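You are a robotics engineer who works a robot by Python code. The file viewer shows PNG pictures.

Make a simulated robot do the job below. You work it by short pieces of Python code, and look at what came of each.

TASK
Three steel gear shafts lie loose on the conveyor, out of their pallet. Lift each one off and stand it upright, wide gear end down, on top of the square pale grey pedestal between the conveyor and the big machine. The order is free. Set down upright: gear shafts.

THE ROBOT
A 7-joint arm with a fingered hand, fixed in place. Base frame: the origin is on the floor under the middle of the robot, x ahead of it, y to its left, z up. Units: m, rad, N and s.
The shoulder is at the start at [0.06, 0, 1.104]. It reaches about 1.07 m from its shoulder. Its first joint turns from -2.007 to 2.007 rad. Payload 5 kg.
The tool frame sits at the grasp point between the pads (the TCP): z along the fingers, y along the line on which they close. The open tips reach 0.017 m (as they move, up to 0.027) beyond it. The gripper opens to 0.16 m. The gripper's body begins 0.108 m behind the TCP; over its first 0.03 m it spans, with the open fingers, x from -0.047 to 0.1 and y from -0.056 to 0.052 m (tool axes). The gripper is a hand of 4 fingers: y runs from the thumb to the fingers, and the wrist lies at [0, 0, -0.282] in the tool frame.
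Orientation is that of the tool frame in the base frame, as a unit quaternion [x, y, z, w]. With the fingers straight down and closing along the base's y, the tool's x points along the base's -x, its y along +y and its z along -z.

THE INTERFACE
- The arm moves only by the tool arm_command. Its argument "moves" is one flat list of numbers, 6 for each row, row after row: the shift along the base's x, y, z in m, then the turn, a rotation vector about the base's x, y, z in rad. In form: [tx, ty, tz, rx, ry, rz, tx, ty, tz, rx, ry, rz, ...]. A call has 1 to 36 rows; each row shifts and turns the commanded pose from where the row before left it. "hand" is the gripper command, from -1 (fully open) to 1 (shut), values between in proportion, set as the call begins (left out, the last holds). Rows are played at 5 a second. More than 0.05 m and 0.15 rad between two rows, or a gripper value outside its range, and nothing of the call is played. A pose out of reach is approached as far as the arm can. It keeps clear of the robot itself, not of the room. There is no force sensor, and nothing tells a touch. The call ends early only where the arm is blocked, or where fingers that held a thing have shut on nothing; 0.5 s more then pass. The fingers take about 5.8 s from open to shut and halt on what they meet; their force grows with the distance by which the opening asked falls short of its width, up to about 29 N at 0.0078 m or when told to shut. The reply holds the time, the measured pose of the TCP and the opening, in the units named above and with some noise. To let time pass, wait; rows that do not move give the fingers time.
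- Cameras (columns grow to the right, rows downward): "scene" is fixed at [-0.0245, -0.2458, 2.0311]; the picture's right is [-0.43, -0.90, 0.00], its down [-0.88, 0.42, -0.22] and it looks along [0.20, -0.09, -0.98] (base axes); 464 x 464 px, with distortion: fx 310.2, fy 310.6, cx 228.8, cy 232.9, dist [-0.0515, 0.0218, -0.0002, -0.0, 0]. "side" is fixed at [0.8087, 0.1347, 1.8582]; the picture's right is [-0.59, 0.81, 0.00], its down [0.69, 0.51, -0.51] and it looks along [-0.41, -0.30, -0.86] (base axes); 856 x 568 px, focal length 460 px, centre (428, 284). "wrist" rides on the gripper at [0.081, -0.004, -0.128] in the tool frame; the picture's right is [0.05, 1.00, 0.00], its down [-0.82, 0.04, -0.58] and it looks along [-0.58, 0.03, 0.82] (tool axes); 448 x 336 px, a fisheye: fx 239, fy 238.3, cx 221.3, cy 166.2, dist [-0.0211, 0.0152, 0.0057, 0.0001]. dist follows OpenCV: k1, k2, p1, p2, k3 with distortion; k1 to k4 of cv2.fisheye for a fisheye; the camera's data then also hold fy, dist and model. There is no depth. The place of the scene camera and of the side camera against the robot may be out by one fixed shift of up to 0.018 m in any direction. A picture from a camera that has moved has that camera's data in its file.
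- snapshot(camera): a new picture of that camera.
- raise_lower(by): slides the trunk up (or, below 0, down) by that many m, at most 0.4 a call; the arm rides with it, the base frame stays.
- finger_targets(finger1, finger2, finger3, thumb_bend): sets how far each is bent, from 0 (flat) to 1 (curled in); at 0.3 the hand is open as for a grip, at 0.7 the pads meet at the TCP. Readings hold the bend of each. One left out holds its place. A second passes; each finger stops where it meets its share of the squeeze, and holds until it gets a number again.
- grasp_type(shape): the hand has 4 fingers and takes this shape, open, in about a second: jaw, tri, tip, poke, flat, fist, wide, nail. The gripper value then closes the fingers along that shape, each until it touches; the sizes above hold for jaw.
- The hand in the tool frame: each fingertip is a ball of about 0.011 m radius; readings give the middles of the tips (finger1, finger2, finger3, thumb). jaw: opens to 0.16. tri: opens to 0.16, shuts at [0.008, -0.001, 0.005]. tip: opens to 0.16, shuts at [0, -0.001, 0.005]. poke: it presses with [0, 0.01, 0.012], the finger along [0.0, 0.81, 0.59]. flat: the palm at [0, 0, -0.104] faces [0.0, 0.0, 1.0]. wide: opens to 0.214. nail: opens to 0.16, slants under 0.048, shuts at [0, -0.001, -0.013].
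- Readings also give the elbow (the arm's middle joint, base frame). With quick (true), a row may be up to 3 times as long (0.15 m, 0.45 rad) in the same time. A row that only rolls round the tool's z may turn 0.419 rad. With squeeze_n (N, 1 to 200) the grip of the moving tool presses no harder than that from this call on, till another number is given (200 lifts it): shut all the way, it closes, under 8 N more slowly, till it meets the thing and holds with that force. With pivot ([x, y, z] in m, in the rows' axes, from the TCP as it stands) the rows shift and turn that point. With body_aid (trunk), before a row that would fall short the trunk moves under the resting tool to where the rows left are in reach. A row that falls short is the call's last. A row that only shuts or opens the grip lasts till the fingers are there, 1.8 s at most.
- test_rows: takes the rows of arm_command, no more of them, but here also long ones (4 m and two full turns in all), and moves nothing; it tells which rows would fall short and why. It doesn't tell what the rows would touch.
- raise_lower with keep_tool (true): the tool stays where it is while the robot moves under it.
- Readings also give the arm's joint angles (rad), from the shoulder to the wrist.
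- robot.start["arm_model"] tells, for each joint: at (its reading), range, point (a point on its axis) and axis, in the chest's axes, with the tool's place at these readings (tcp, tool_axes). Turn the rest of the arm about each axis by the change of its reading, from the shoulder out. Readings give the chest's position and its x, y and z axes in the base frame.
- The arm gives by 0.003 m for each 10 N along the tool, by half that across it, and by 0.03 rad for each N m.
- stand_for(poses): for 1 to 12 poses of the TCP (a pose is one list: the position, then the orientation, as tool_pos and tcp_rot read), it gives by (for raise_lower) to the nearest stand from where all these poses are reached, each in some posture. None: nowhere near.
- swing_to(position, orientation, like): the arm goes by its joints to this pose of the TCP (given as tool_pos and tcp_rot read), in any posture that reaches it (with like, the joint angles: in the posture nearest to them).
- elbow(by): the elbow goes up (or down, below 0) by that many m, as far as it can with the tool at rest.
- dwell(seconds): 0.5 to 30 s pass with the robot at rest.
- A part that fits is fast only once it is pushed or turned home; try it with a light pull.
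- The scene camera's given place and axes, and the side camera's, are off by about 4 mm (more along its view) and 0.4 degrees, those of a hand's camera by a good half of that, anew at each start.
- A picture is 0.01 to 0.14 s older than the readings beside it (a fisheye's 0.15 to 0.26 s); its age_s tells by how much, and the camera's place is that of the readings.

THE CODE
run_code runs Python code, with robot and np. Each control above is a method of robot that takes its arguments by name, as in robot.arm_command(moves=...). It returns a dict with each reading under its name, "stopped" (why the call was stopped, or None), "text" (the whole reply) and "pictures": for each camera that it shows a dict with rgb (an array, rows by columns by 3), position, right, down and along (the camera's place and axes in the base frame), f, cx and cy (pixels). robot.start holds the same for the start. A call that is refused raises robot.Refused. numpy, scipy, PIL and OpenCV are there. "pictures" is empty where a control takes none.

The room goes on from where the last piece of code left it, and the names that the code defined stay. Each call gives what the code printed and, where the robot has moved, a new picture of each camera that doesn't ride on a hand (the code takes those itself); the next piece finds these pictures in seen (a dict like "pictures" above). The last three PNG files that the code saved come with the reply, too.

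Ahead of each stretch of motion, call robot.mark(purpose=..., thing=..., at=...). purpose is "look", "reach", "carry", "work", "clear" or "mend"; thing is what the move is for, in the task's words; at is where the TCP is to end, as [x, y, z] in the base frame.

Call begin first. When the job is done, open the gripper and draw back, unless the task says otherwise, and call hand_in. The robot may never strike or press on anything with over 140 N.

Request:
begin()

```text
The code runs in /workdir/runs/start0.
time: 0.0
tool_pos: [0.4477, 0.1064, 1.0366]
tcp_rot: [0.0, 1.0, 0.0, 0.0]
grip_width: 0.1602
shape: jaw
bend: [0.3, 0.3, 0.3, 0.3]
fingertips: [[0.0297, 0.0903, 0.0067], [0.0009, 0.0897, 0.0069], [-0.0301, 0.0905, 0.0072], [0.0, -0.0921, 0.0035]]
joint angles: [-0.162, 0.019, 0.105, 2.103, -0.332, 1.197, -1.63]
elbow: [0.104, 0.0113, 1.4915]
trunk travel left (down, up): [-0.713, 0.277]
chest position: [-0.0009, -0.0005, 1.104]
chest axes: [[1.0, -0.0002, 0.0], [0.0002, 1.0, -0.0001], [0.0, 0.0001, 1.0]]
at 0 s; pictures: scene, side
```

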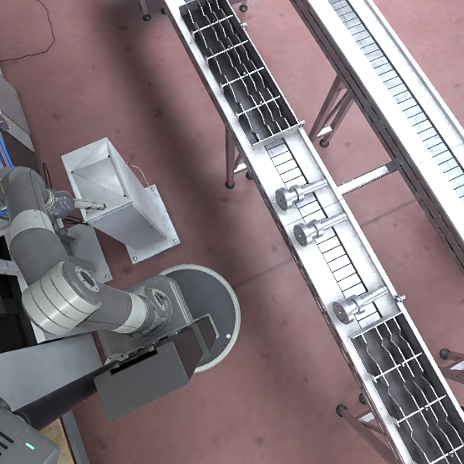

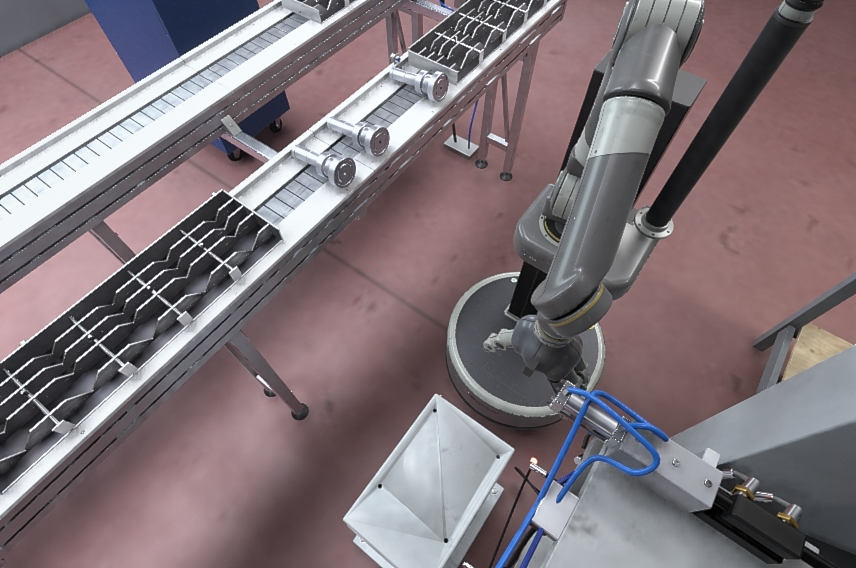

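```python
from PIL import Image
import cv2, json
print(robot.start.keys())
print(robot.start['arm_model'])
for k,v in robot.start['pictures'].items():
    print(k,{a:b for a,b in v.items() if a!='rgb'})
P=robot.start['pictures']
def crop(p,box,s,name):
    im=Image.fromarray(np.asarray(p['rgb']).astype(np.uint8)).crop(box)
    im=im.resize((int(im.width*s),int(im.height*s)),Image.BICUBIC); im.save(name)
crop(P['scene'],(250,150,420,350),5,'a.png')
crop(P['side'],(270,40,480,210),5,'b.png')
w=robot.snapshot(camera='wrist')
print({a:b for a,b in w['pictures']['wrist'].items() if a!='rgb'})
crop(w['pictures']['wrist'],(0,0,448,336),2,'c.png')
```

```text
dict_keys(['stopped', 'text', 'time', 'tool_pos', 'tcp_rot', 'grip_width', 'shape', 'bend', 'fingertips', 'joint angles', 'elbow', 'trunk travel left (down, up)', 'chest position', 'chest axes', 'pictures', 'arm_model'])
{'at': [-0.16301, 0.0192, 0.10402, 2.10295, -0.33074, 1.19712, -1.63066], 'range': [[-1.95477, 1.95477], [-0.31416, 2.70526], [-2.56563, 2.56563], [0.03491, 2.56563], [-2.86234, 2.86234], [-2.86234, 2.86234], [-3.00197, 3.00197]], 'point': [[0.06, -0.0001, -0.0999], [0.06, -0.0001, 0.0001], [0.0622, 0.0003, 0.1161], [0.1054, 0.0115, 0.3861], [0.2288, 0.0453, 0.3539], [0.4483, 0.1057, 0.2139], [0.4483, 0.1057, 0.1439]], 'axis': [[0.0, 0.0001, -1.0], [-0.1623, 0.9867, 0.0001], [0.019, 0.003, 0.9998], [-0.2639, 0.9645, 0.0021], [0.8214, 0.2259, -0.5238], [0.0524, 0.8645, -0.4999], [0.0001, 0.0003, -1.0]], 'slides': [False, False, False, False, False, False, False], 'tcp': [0.4484, 0.1058, -0.0678], 'tool_axes': [[-1.0, 0.0007, -0.0001], [0.0007, 1.0, 0.0003], [0.0001, 0.0003, -1.0]]}
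scene {'position': array([-0.0245, -0.2458,  2.0311]), 'right': array([-0.4257, -0.9049,  0.    ]), 'down': array([-0.8829,  0.4153, -0.2193]), 'along': array([ 0.1984, -0.0933, -0.9757]), 'f': 310.2, 'cx': 228.8, 'cy': 232.9, 'fy': 310.6, 'dist': array([-0.0515,  0.0218, -0.0002, -0.    ,  0.    ]), 'model': 'radial', 'age_s': 0.109}
wrist {'position': array([0.3674, 0.1027, 1.1639]), 'right': array([-0.0521,  0.9986, -0.0021]), 'down': array([0.8156, 0.0438, 0.5769]), 'along': array([ 0.5763,  0.0283, -0.8167]), 'f': 239.0, 'cx': 221.3, 'cy': 166.2, 'fy': 238.3, 'dist': array([-0.0211,  0.0152,  0.0057,  0.0001]), 'model': 'fisheye', 'age_s': 0.205}
side {'position': array([0.8087, 0.1347, 1.8582]), 'right': array([-0.5928,  0.8054,  0.    ]), 'down': array([ 0.6919,  0.5092, -0.5119]), 'along': array([-0.4122, -0.3034, -0.8591]), 'f': 459.8, 'cx': 428.0, 'cy': 284.0, 'age_s': 0.094}
{'position': array([0.3674, 0.1027, 1.1639]), 'right': array([-0.0521,  0.9986, -0.0021]), 'down': array([0.8156, 0.0438, 0.5769]), 'along': array([ 0.5763,  0.0283, -0.8167]), 'f': 239.0, 'cx': 221.3, 'cy': 166.2, 'fy': 238.3, 'dist': array([-0.0211,  0.0152,  0.0057,  0.0001]), 'model': 'fisheye', 'age_s': 0.205}
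at 0 s; pictures: a.png, b.png, c.png
```

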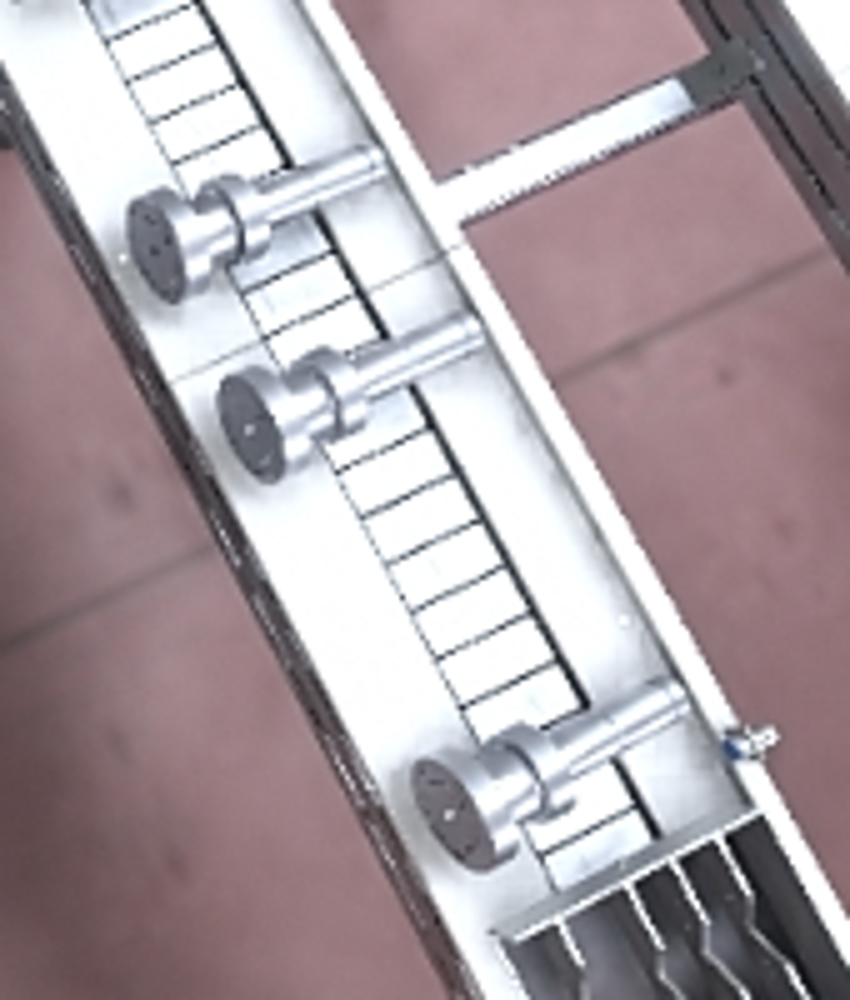

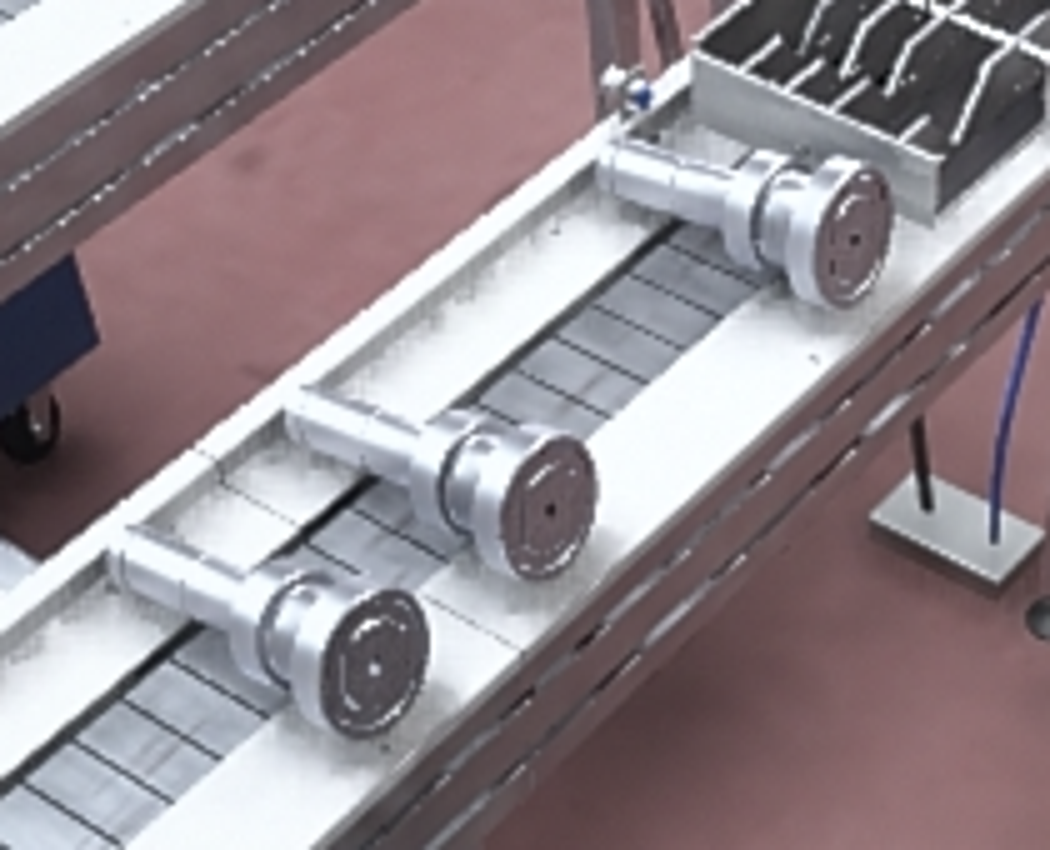

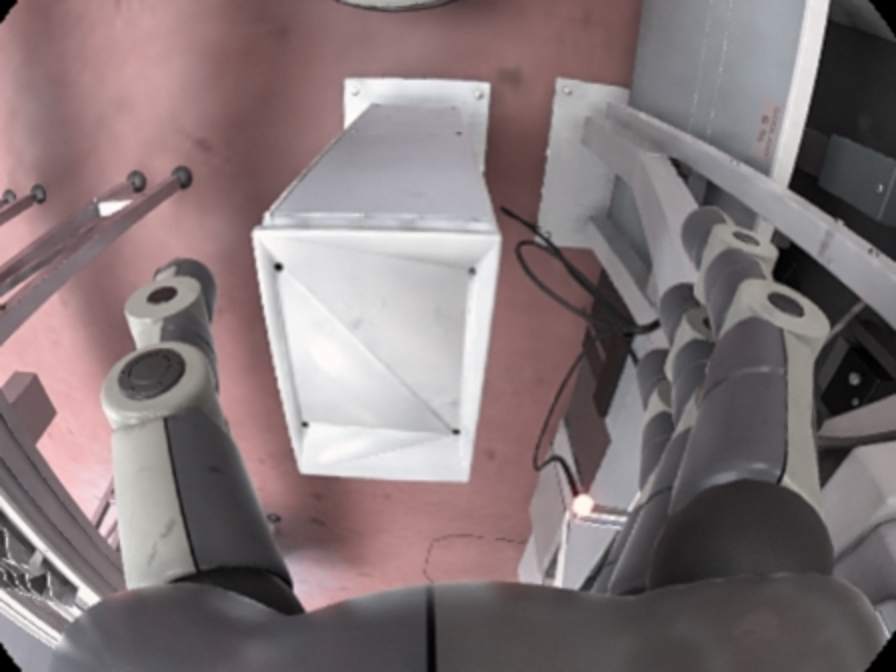

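```python
from scipy.spatial.transform import Rotation as Rot
from scipy.optimize import least_squares
np.set_printoptions(precision=4,suppress=True,linewidth=160)
def KD(p):
    return np.array([[p['f'],0,p['cx']],[0,p.get('fy',p['f']),p['cy']],[0,0,1.]])
def Rc(p):
    M=np.array([p['right'],p['down'],p['along']],float); U,S,V=np.linalg.svd(M); return U@V
def ray(p,uv):
    uv=np.array(uv,float).reshape(1,1,2)
    if p.get('model')=='fisheye': n=cv2.fisheye.undistortPoints(uv,KD(p),np.array(p['dist'],float))
    else: n=cv2.undistortPoints(uv,KD(p),np.array(p.get('dist',np.zeros(5)),float))
    d=Rc(p).T@np.array([*n.ravel(),1]); return np.array(p['position'],float),d/np.linalg.norm(d)
def proj(p,X):
    X=np.atleast_2d(np.array(X,float)); c=(X-p['position'])@Rc(p).T
    if p.get('model')=='fisheye':
        r=np.hypot(c[:,0],c[:,1]); th=np.arctan2(r,c[:,2]); k=p['dist']
        td=th*(1+k[0]*th**2+k[1]*th**4+k[2]*th**6+k[3]*th**8)
        return np.c_[p['f']*td*c[:,0]/r+p['cx'],p['fy']*td*c[:,1]/r+p['cy']]
    return cv2.projectPoints(c.reshape(-1,1,3),np.zeros(3),np.zeros(3),KD(p),np.array(p.get('dist',np.zeros(5)),float))[0].reshape(-1,2)
def tri(*obs):
    A=np.zeros((3,3));b=np.zeros(3)
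    for p,uv in obs:
        o,d=ray(p,uv);M=np.eye(3)-np.outer(d,d);A+=M;b+=M@o
    X=np.linalg.solve(A,b)
    return X,[np.round(proj(p,X)[0]-uv,1) for p,uv in obs]
def onz(p,uv,z):
    o,d=ray(p,uv); return o+d*(z-o[2])/d[2]
S,D,W0=P['scene'],P['side'],P['wrist']
fa=lambda u,v:(250+u/5-.5,150+v/5-.5)
fb=lambda u,v:(270+u/5-.5,40+v/5-.5)
for a,b in [((157,247),(375,667)),((250,429),(550,511)),((450,815),(855,239)),((381,161),(115,553)),((478,328),(292,412)),((683,697),(607,163)),((500,935),(941,158)),((760,808),(695,52))]:
    print(tri((S,fa(*a)),(D,fb(*b))))
crop(S,(50,125,190,275),6,'a.png')
crop(D,(330,380,530,568),5,'b.png')
crop(W0,(110,90,270,260),6,'c.png')
```

```text
(array([ 0.2278, -0.5738,  0.9519]), [array([-0.4,  0.5]), array([-0.9, -0.3])])
(array([ 0.0792, -0.5729,  0.9514]), [array([-0.2,  0.2]), array([-0.3, -0.1])])
(array([-0.216 , -0.5716,  0.9527]), [array([ 0., -0.]), array([0., 0.])])
(array([ 0.2266, -0.7768,  0.9171]), [array([ 0.2, -0.3]), array([0.5, 0.2])])
(array([ 0.0782, -0.7769,  0.9178]), [array([ 0.1, -0.1]), array([0.2, 0.1])])
(array([-0.2237, -0.7758,  0.9166]), [array([ 0.1, -0.1]), array([0.2, 0.1])])
(array([-0.2948, -0.5608,  0.9681]), [array([ 0.3, -0.4]), array([0.5, 0.1])])
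(array([-0.3045, -0.7648,  0.9571]), [array([-0.1,  0.2]), array([-0.2, -0.1])])
at 0 s; pictures: a.png, b.png, c.png
```

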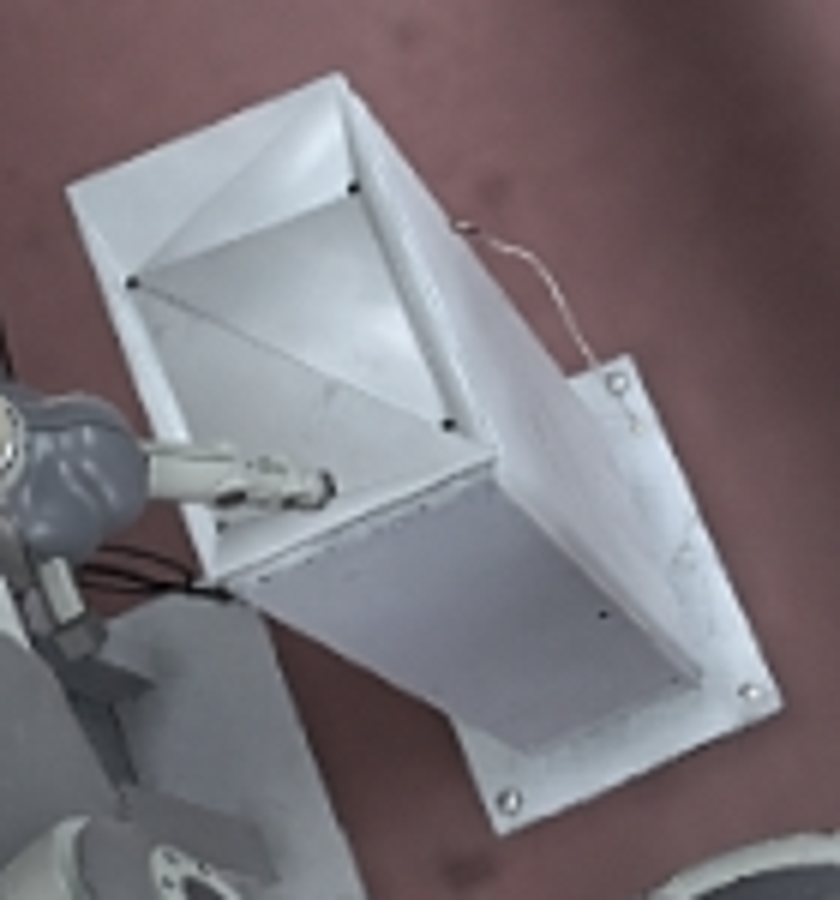

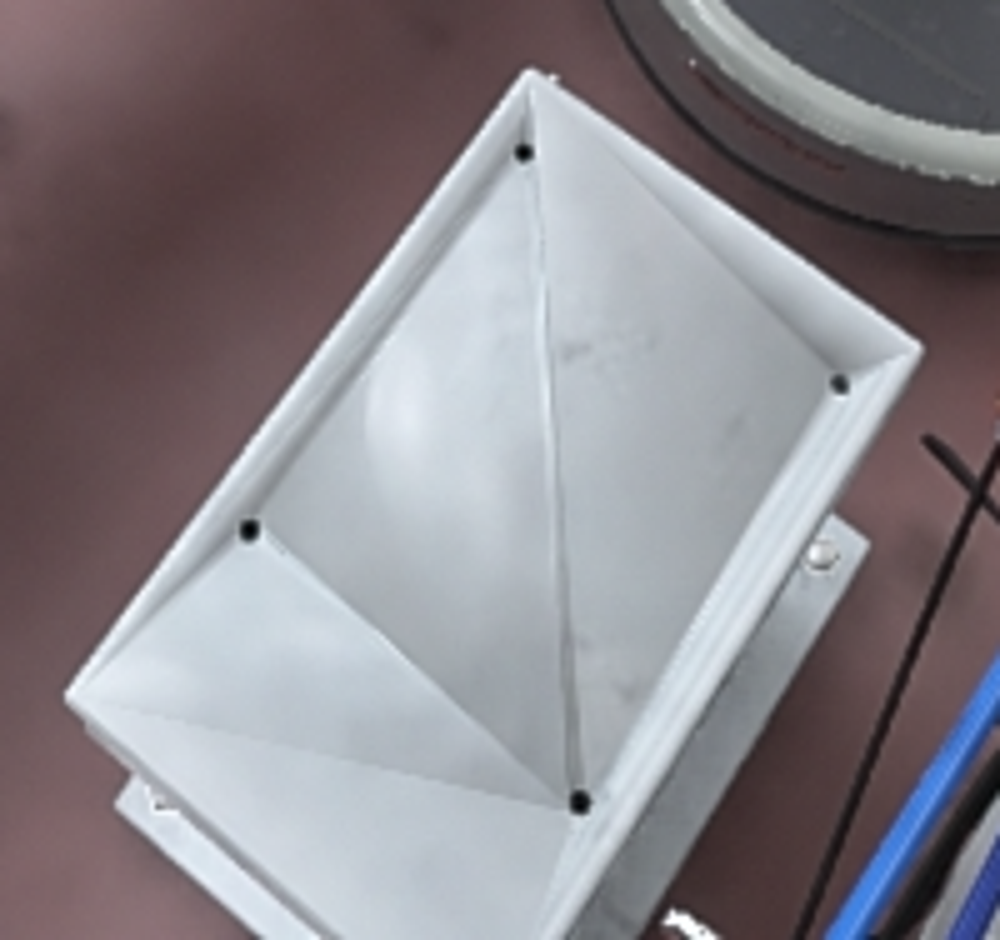

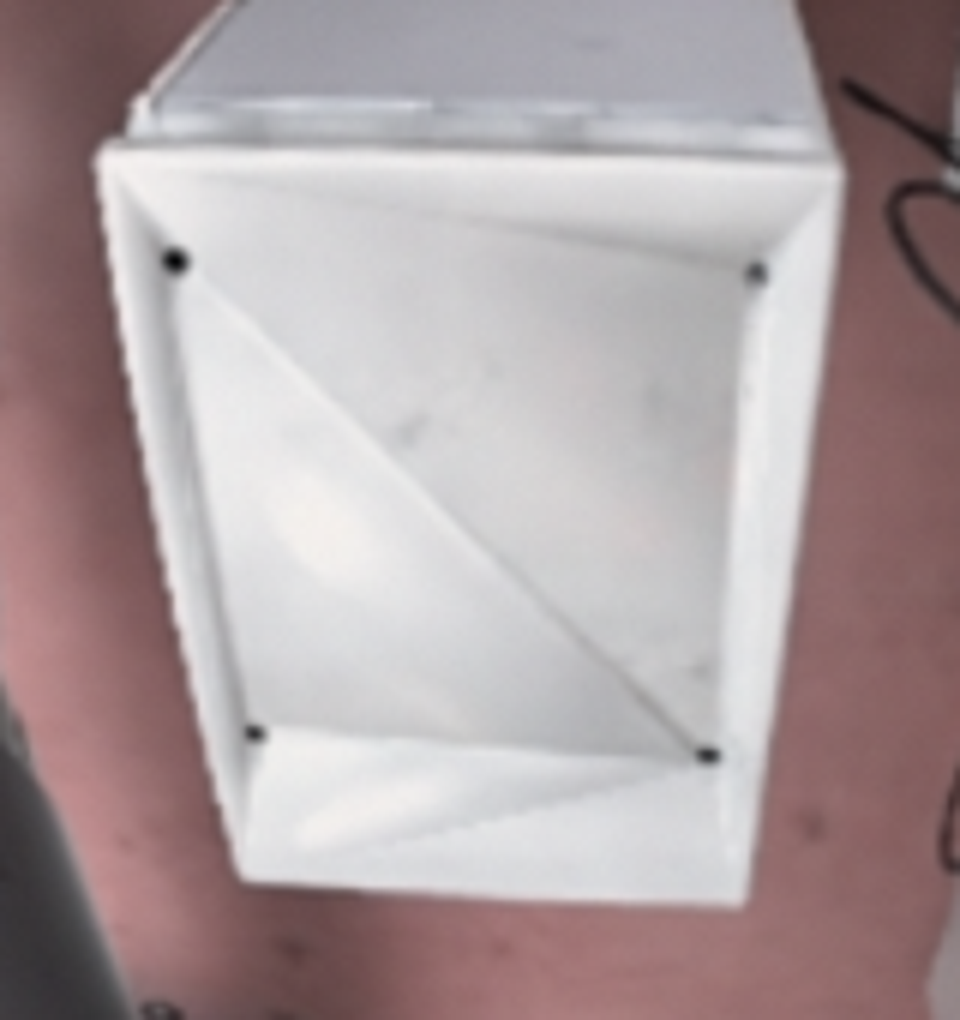

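```python
fa=lambda u,v:(50+u/6-.5,125+v/6-.5)
fb=lambda u,v:(330+u/5-.5,380+v/5-.5)
fc=lambda u,v:(110+u/6-.5,90+v/6-.5)
ped=[((449,425),(524,152),(176,261)),((222,527),(840,384),(757,272)),((353,187),(249,529),(254,734)),((132,283),(580,802),(708,755)),
((497,457),(530,68),(98,152)),((203,582),(924,347),(845,165)),((339,71),(64,696),(242,882))]
pedobs=[(fa(*a),fb(*b),fc(*c)) for a,b,c in ped]
for a,b,c in pedobs:
    X,e=tri((S,a),(D,b)); print(X,e,'wrist resid',proj(W0,X)[0]-c, onz(W0,c,X[2])-X)
print(tri((S,fa(65,190)),(W0,fc(745,907))))
# base plate bolts
for a,c in [((751,691),(355/2-.5,91/2-.5)),((510,802),(479/2-.5,95/2-.5))]:
    print(tri((S,fa(*a)),(W0,c)))
# fingertips
R0=Rot.from_quat(robot.start['tcp_rot']); tips=R0.apply(robot.start['fingertips'])+robot.start['tool_pos']
print(tips); print(proj(S,tips));print(proj(D,tips));print(proj(W0,tips))
def cropm(p,box,s,name,pts=(),lines=()):
    im=Image.fromarray(np.asarray(p['rgb']).astype(np.uint8)).crop(box)
    im=np.array(im.resize((int(im.width*s),int(im.height*s)),Image.BICUBIC))
    for X in pts:
        u=(proj(p,X)[0]+.5-box[:2])*s; cv2.drawMarker(im,(int(u[0]),int(u[1])),(0,255,0),cv2.MARKER_CROSS,12,1)
    for L in lines:
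        u=(proj(p,L)+.5-box[:2])*s; cv2.polylines(im,[np.round(u*16).astype(np.int32)],False,(255,40,0),1,cv2.LINE_AA,4)
    Image.fromarray(im).save(name)
cropm(S,(20,160,130,260),8,'a.png',tips)
cropm(D,(470,300,610,420),7,'b.png',tips)
cropm(W0,(0,0,448,336),2,'c.png',tips)
```

```text
[ 0.5629 -0.0309  0.7905] [array([-0.4,  0.4]), array([-1. , -0.2])] wrist resid [ 3.8025 -0.7795] [ 0.0017 -0.0077  0.    ]
[0.5627 0.142  0.7885] [array([-0.4,  0.4]), array([-1. , -0.2])] wrist resid [2.4794 0.0978] [ 0.0001 -0.0044  0.    ]
[ 0.7642 -0.0313  0.792 ] [array([-0.5,  0.5]), array([-1.4, -0.3])] wrist resid [ 2.7683 -0.988 ] [ 0.0041 -0.0073  0.    ]
[0.7637 0.1415 0.7917] [array([-0.6,  0.5]), array([-1.6, -0.4])] wrist resid [ 2.1461 -0.652 ] [ 0.0024 -0.0047  0.    ]
[ 0.5279 -0.0526  0.7863] [array([-0.4,  0.4]), array([-0.9, -0.2])] wrist resid [ 4.1986 -1.0826] [ 0.0021 -0.0086  0.    ]
[0.5283 0.1645 0.7945] [array([-0.2,  0.2]), array([-0.6, -0.1])] wrist resid [2.988  2.5277] [-0.0043 -0.0056  0.    ]
[ 0.8593 -0.0531  0.7893] [array([-0.5,  0.6]), array([-1.6, -0.3])] wrist resid [ 2.1166 -2.0252] [ 0.0099 -0.0075  0.    ]
(array([0.8515, 0.1581, 0.7998]), [array([-0.1, -0. ]), array([-0.1, -0. ])])
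(array([ 0.4884, -0.0961,  0.0466]), [array([-0.,  0.]), array([-0. ,  0.1])])
(array([0.4882, 0.1876, 0.0451]), [array([ 0. , -0.1]), array([ 0.1, -0.1])])
[[0.418  0.1967 1.0299]
 [0.4468 0.1961 1.0297]
 [0.4778 0.1969 1.0294]
 [0.4477 0.0143 1.0331]]
[[ 52.951  236.6579]
 [ 50.5515 229.0156]
 [ 47.6257 221.0769]
 [100.1621 206.31  ]]
[[579.6146 383.745 ]
 [572.105  395.8756]
 [564.4941 409.7965]
 [488.1801 341.2066]]
[[356.2767 119.2489]
 [343.7397 154.4845]
 [331.9896 186.8316]
 [ 90.9432 146.6789]]
at 0 s; pictures: a.png, b.png, c.png
```

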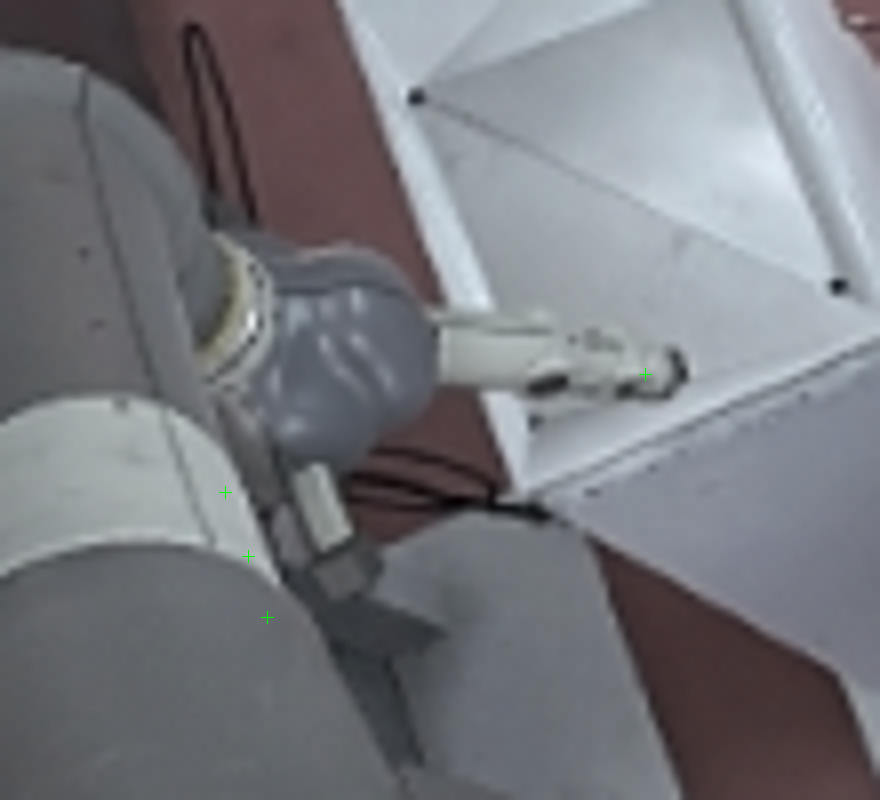

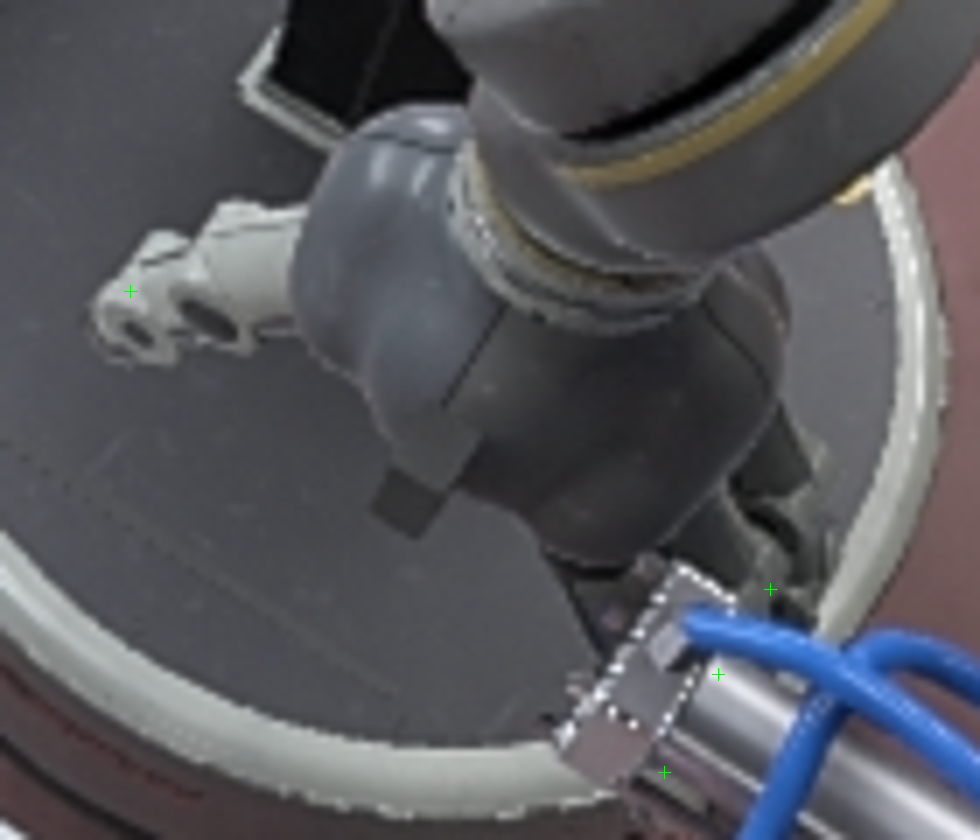

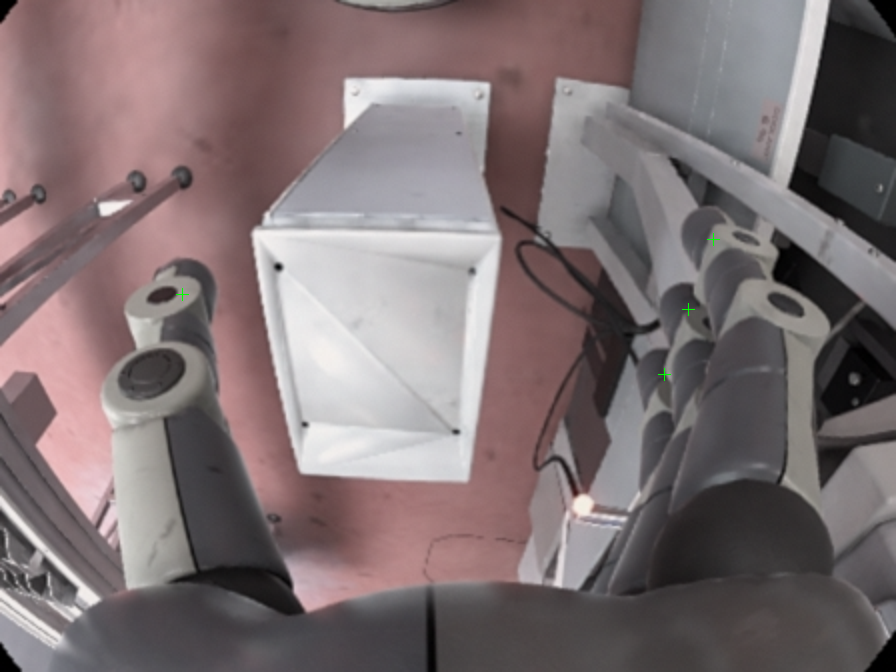

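```python
def avg(cam,n=6):
    ps=[robot.snapshot(camera=cam)['pictures'][cam] for i in range(n)]
    p=dict(ps[-1]); p['rgb']=np.mean([np.asarray(q['rgb'],float) for q in ps],0)
    for k in ('position','right','down','along'): p[k]=np.mean([q[k] for q in ps],0)
    return p
S=avg('scene');D=avg('side')
def circ(c,a,r,n=40):
    a=np.array(a,float);a/=np.linalg.norm(a);u=np.cross(a,[1,0.01,0.02]);u/=np.linalg.norm(u);v=np.cross(a,u)
    t=np.linspace(0,2*np.pi,n);return np.array(c)+r*(np.outer(np.cos(t),u)+np.outer(np.sin(t),v))
prof=[(0,.0425),(.022,.0425),(.06,.033),(.078,.033),(.208,.014)]
def model(c,a,prof): 
    a=np.array(a)/np.linalg.norm(a)
    return [circ(np.array(c)+s*a,a,r) for s,r in prof]
C=[np.array(c) for c in ([0.2278,-0.5738,0.9519],[0.0792,-0.5729,0.9514],[-0.216,-0.5716,0.9527])]
T=[np.array(c) for c in ([0.2266,-0.7768,0.9171],[0.0782,-0.7769,0.9178],[-0.2237,-0.7758,0.9166])]
L=model(C[1],T[1]-C[1],prof)
cropm(S,(265,170,355,255),11,'a.png',lines=L)
cropm(D,(285,105,400,195),9,'b.png',lines=L)
cropm(S,(0,60,120,260),5,'c.png')
```

```text
at 0 s; pictures: a.png, b.png, c.png
```

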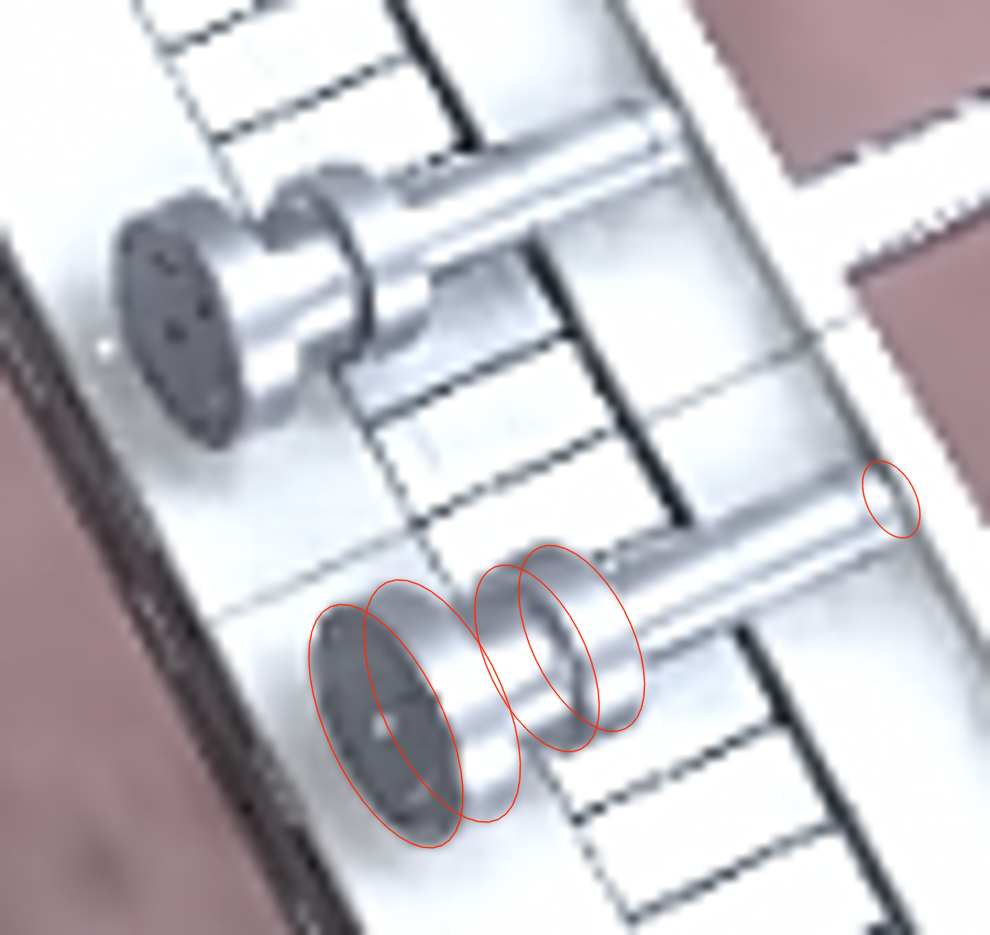

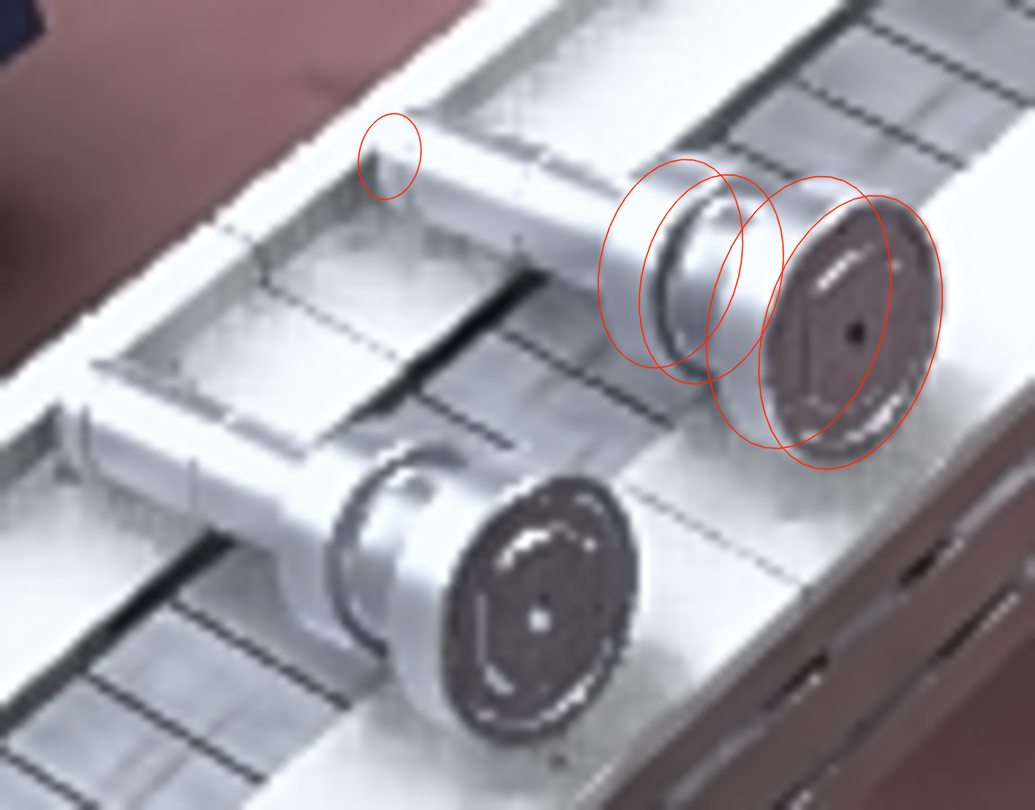

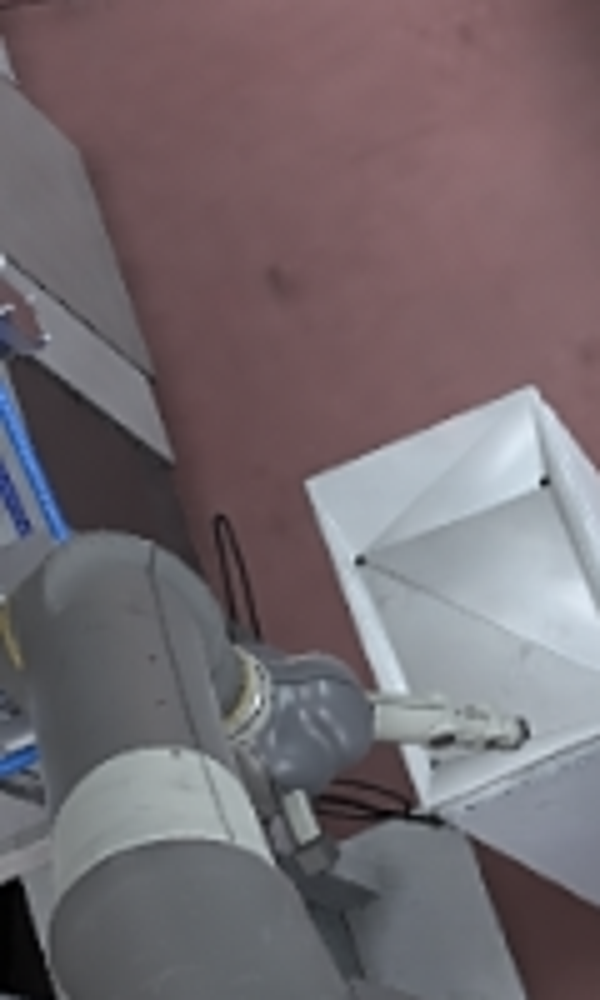

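```python
print('lamp',tri((D,(533,460)),(W0,(291,252))))
for z in (1.1,1.2,1.25,1.3,1.35,1.4):
    X=onz(D,(556,402),z); Y=onz(D,(500,566),z); print(z,X,proj(S,X),Y,proj(S,Y))
AM=robot.start['arm_model']
def fk(q,cz=1.104,pts=False):
    R=np.eye(3);t=np.zeros(3);out=[]
    for i in range(7):
        p=np.array(AM['point'][i]);ax=np.array(AM['axis'][i]);ax/=np.linalg.norm(ax)
        out.append(R@p+t+[0,0,cz])
        Ri=Rot.from_rotvec(ax*(q[i]-AM['at'][i])).as_matrix()
        t=t+R@(p-Ri@p);R=R@Ri
    X=R@np.array(AM['tcp'])+t+[0,0,cz];Rt=R@np.array(AM['tool_axes']).T
    return (X,Rt,np.array(out)) if pts else (X,Rt)
rng=np.array(AM['range'])
def ik(X,Rt,q0,cz=1.104,w=1e-3):
    def f(q):
        x,r=fk(q,cz);return np.r_[x-X,0.3*Rot.from_matrix(r@Rt.T).as_rotvec(),w*(q-q0)]
    s=least_squares(f,np.clip(q0,rng[:,0]+1e-4,rng[:,1]-1e-4),bounds=(rng[:,0],rng[:,1]));return s.x,np.linalg.norm(s.fun[:6])
def grasp_R(a,beta):
    a=np.array(a)/np.linalg.norm(a); n=np.array([0,0,-1.]);n-=a*(n@a);n/=np.linalg.norm(n)
    z=n*np.cos(beta)-a*np.sin(beta);x=a*np.cos(beta)+n*np.sin(beta);return np.c_[x,np.cross(z,x),z]
def place_R(yaw,beta):
    a=np.array([0,0,1.]);n=np.array([np.cos(yaw),np.sin(yaw),0])
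    z=n*np.cos(beta)-a*np.sin(beta);x=a*np.cos(beta)+n*np.sin(beta);return np.c_[x,np.cross(z,x),z]
A=[(t-c)/np.linalg.norm(t-c) for c,t in zip(C,T)]
q=np.array(robot.start['joint angles'])
for beta in np.radians([0,10,20]):
    poses=[]
    for c,a in zip(C,A):
        poses.append(list(c+a*.07)+list(Rot.from_matrix(grasp_R(a,beta)).as_quat()))
    for X in ([.785,.085,.86],[.695,.01,.86],[.6,.085,.86]):
        poses.append(X+list(Rot.from_matrix(place_R(0,beta)).as_quat()))
    print(beta,robot.stand_for(poses=poses)['text'])
    for p in poses: print('   ',robot.stand_for(poses=[p])['text'])
crop(D,(480,340,856,568),3,'a.png')
```

```text
lamp (array([0.5839, 0.1933, 1.0177]), [array([-0.9, -0.3]), array([ 1.3, -0.1])])
1.1 [0.5027 0.1741 1.1   ] [[ 39.5335 205.6168]] [0.7565 0.222  1.1   ] [[  4.3644 146.2916]]
1.2 [0.5431 0.1689 1.2   ] [[ 16.9989 182.4519]] [0.7634 0.2105 1.2   ] [[-15.514  126.9549]]
1.25 [0.5633 0.1663 1.25  ] [[  4.0196 169.1087]] [0.7669 0.2047 1.25  ] [[-27.0959 115.7304]]
1.3 [0.5834 0.1637 1.3   ] [[-10.3748 154.331 ]] [0.7703 0.1989 1.3   ] [[-40.0715 103.2064]]
1.35 [0.6036 0.1611 1.35  ] [[-26.4759 137.8526]] [0.7737 0.1932 1.35  ] [[-54.7659  89.1047]]
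1.4 [0.6238 0.1585 1.4   ] [[-44.6935 119.3141]] [0.7772 0.1874 1.4   ] [[-71.6401  73.0404]]
0.0 by: 0.1
    by: 0.1
    by: 0.1
    by: 0.1
    by: 0.0
    by: 0.0
    by: 0.0
0.17453292519943295 by: None
    by: None
    by: 0.1
    by: None
    by: 0.0
    by: 0.0
    by: 0.0
0.3490658503988659 by: None
    by: None
    by: None
    by: None
    by: 0.0
    by: 0.0
    by: 0.0
at 0 s; pictures: scene, side, a.png
```

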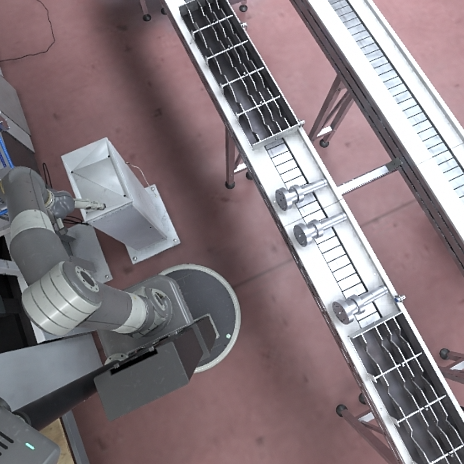

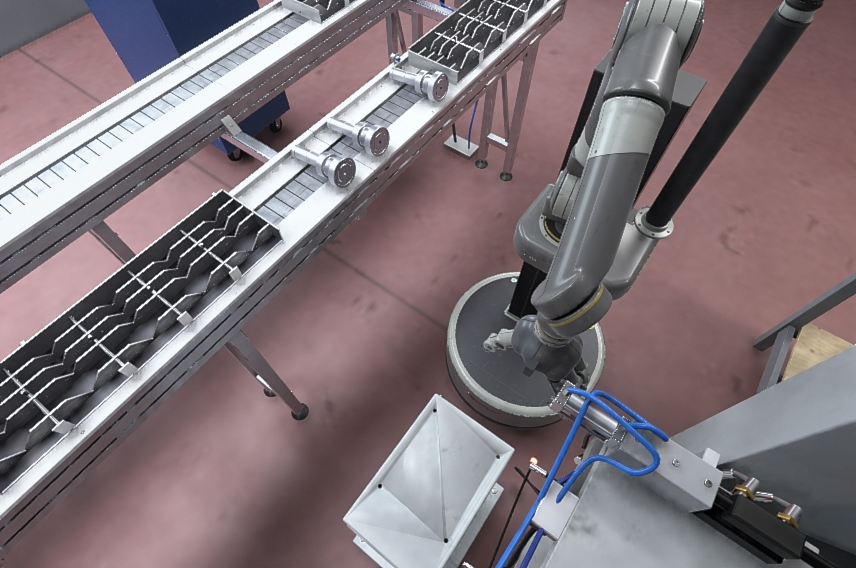

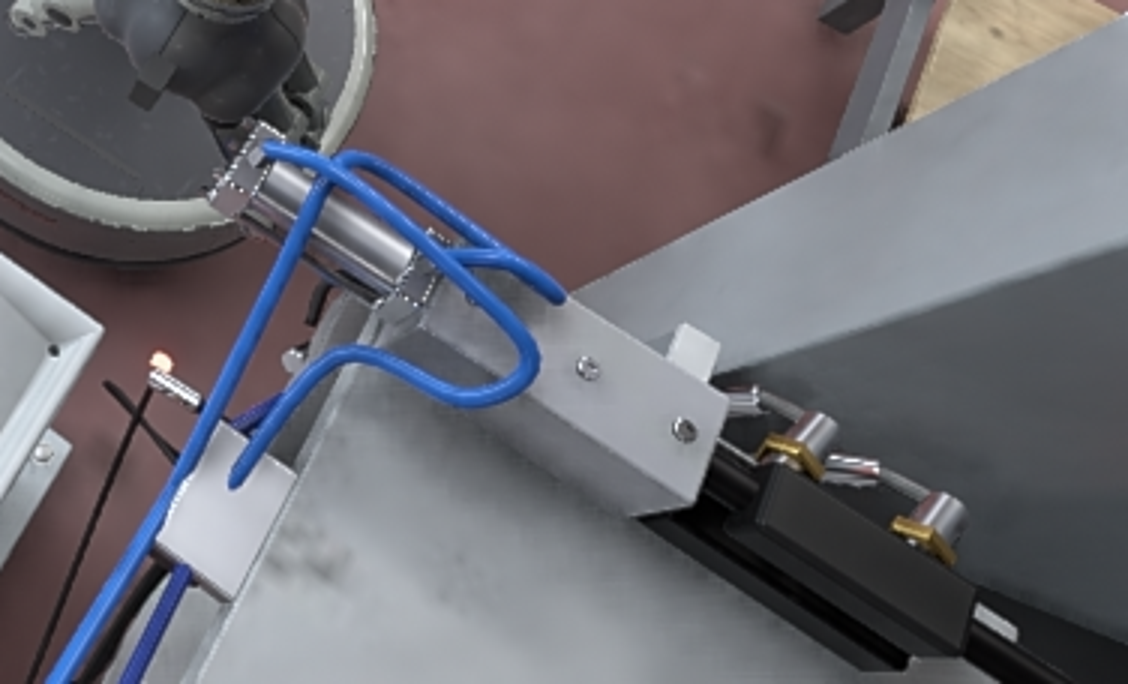

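```python
def Rz(a): return Rot.from_rotvec([0,0,a]).as_matrix()
def rv(R): return Rot.from_matrix(R).as_rotvec()
def ex(v): return Rot.from_rotvec(v).as_matrix()
def ss(u,a=0,b=1):
    u=np.clip((u-a)/(b-a),0,1);return u*u*(3-2*u)
def sample(path,vl=0.04,va=0.135,ramp=3,n=None):
    us=np.linspace(0,1,601);ps=[path(u) for u in us]
    c=np.r_[0,np.cumsum([max(np.linalg.norm(b[0]-a[0])/vl,np.linalg.norm(rv(b[1]@a[1].T))/va)+1e-9 for a,b in zip(ps,ps[1:])])]
    k=1
    while True:
        i=np.arange(k);w=np.minimum(1,np.minimum(i+1,k-i)/(ramp+1e-9))
        if w.sum()>=c[-1]:break
        k+=1
    return [path(u) for u in np.interp(np.r_[0,np.cumsum(w)]/w.sum()*c[-1],c,us)]
def rows(ps): return [float(x) for a,b in zip(ps,ps[1:]) for x in np.r_[b[0]-a[0],rv(b[1]@a[1].T)]]
SH=np.array([0.06,0,0])
def cyl(X): d=X-SH;return np.array([np.hypot(d[0],d[1]),np.arctan2(d[1],d[0]),X[2]])
def uncyl(c): return SH+[c[0]*np.cos(c[1]),c[0]*np.sin(c[1]),c[2]]
cmd=[np.array([0.448,0.106,1.0364]),Rot.from_quat([0,1,0,0]).as_matrix()]
Rg=grasp_R(A[0],0);Xg=C[0]+A[0]*0.07+[0,-0.006,0];Xp=Xg-Rg[:,2]*0.10
X0,R0=cmd;tilt=rv(Rg@(Rz(-1.5*np.pi)@R0).T)
def path(u):
    c=cyl(X0)+(cyl(Xp)-cyl(X0))*u;c[2]+=0.06*np.sin(np.pi*u)
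    return uncyl(c),ex(tilt*ss(u,.4,1))@Rz(-1.5*np.pi*u)@R0
ps=sample(path,va=0.145);print(len(ps)-1,Xp,tilt)
print(robot.test_rows(moves=rows(ps))['text'])
print(robot.test_rows(moves=rows(ps[::2]+[ps[-1],(Xg,Rg)]))['text'])
q=np.array(robot.start['joint angles'])
for i,p in enumerate(ps+[(Xg,Rg)]):
    q,e=ik(*p,q)
    if i%4==0 or i>=len(ps)-1: print(i,p[0],q,round(e,4),fk(q,pts=True)[2][3])
```

```text
35 [ 0.2273 -0.6657  1.0386] [ 0.1698 -0.0005 -0.0059]
every row is in reach
fingertips at the last pose, as now bent (base frame): [[0.137, -0.694, 1.026], [0.138, -0.664, 1.031], [0.138, -0.635, 1.036], [0.32, -0.666, 1.034]]
every row is in reach
fingertips at the last pose, as now bent (base frame): [[0.138, -0.677, 0.928], [0.138, -0.647, 0.933], [0.138, -0.618, 0.938], [0.32, -0.649, 0.936]]
0 [0.448  0.106  1.0364] [-0.1624  0.0183  0.1055  2.1034 -0.3312  1.1979 -1.6306] 0.0 [0.105  0.0115 1.4901]
4 [0.485  0.052  1.0535] [-0.0963  0.0625  0.0265  2.0047 -0.353   1.2645 -1.3687] 0.0 [0.1232 0.007  1.4877]
8 [ 0.5215 -0.0332  1.074 ] [-0.0115  0.1282 -0.0899  1.8705 -0.3681  1.3498 -1.0322] 0.0 [ 0.1485 -0.0026  1.4827]
12 [ 0.5398 -0.1303  1.0892] [ 0.0753  0.2055 -0.2176  1.7369 -0.3609  1.4259 -0.7095] 0.0 [ 0.1757 -0.0174  1.4749]
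16 [ 0.5368 -0.2353  1.0968] [ 0.174   0.2993 -0.3535  1.6053 -0.3225  1.4943 -0.4047] 0.0 [ 0.2048 -0.0394  1.4628]
20 [ 0.5103 -0.3431  1.096 ] [ 0.3089  0.4243 -0.4873  1.459  -0.2456  1.591  -0.1415] 0.0 [ 0.2364 -0.0758  1.4423]
24 [ 0.4593 -0.4484  1.0868] [ 0.4847  0.5842 -0.6078  1.2843 -0.1664  1.7373  0.1008] 0.0 [ 0.2622 -0.132   1.4089]
28 [ 0.3839 -0.5459  1.0707] [ 0.697   0.768  -0.7124  1.073  -0.1129  1.9238  0.3516] 0.0 [ 0.266  -0.2062  1.3616]
32 [ 0.2849 -0.6302  1.0499] [ 0.9419  0.959  -0.8074  0.818  -0.0843  2.1233  0.6341] 0.0 [ 0.2325 -0.2856  1.3039]
35 [ 0.2273 -0.6657  1.0386] [ 1.0785  1.0529 -0.8532  0.6687 -0.0719  2.2188  0.7946] 0.0 [ 0.1988 -0.3217  1.273 ]
36 [ 0.2274 -0.6488  0.9401] [ 0.9596  1.0664 -0.8684  0.9816  0.1439  1.8632  0.8926] 0.0 [ 0.2368 -0.3048  1.2687]
at 0 s; pictures: scene, side
```

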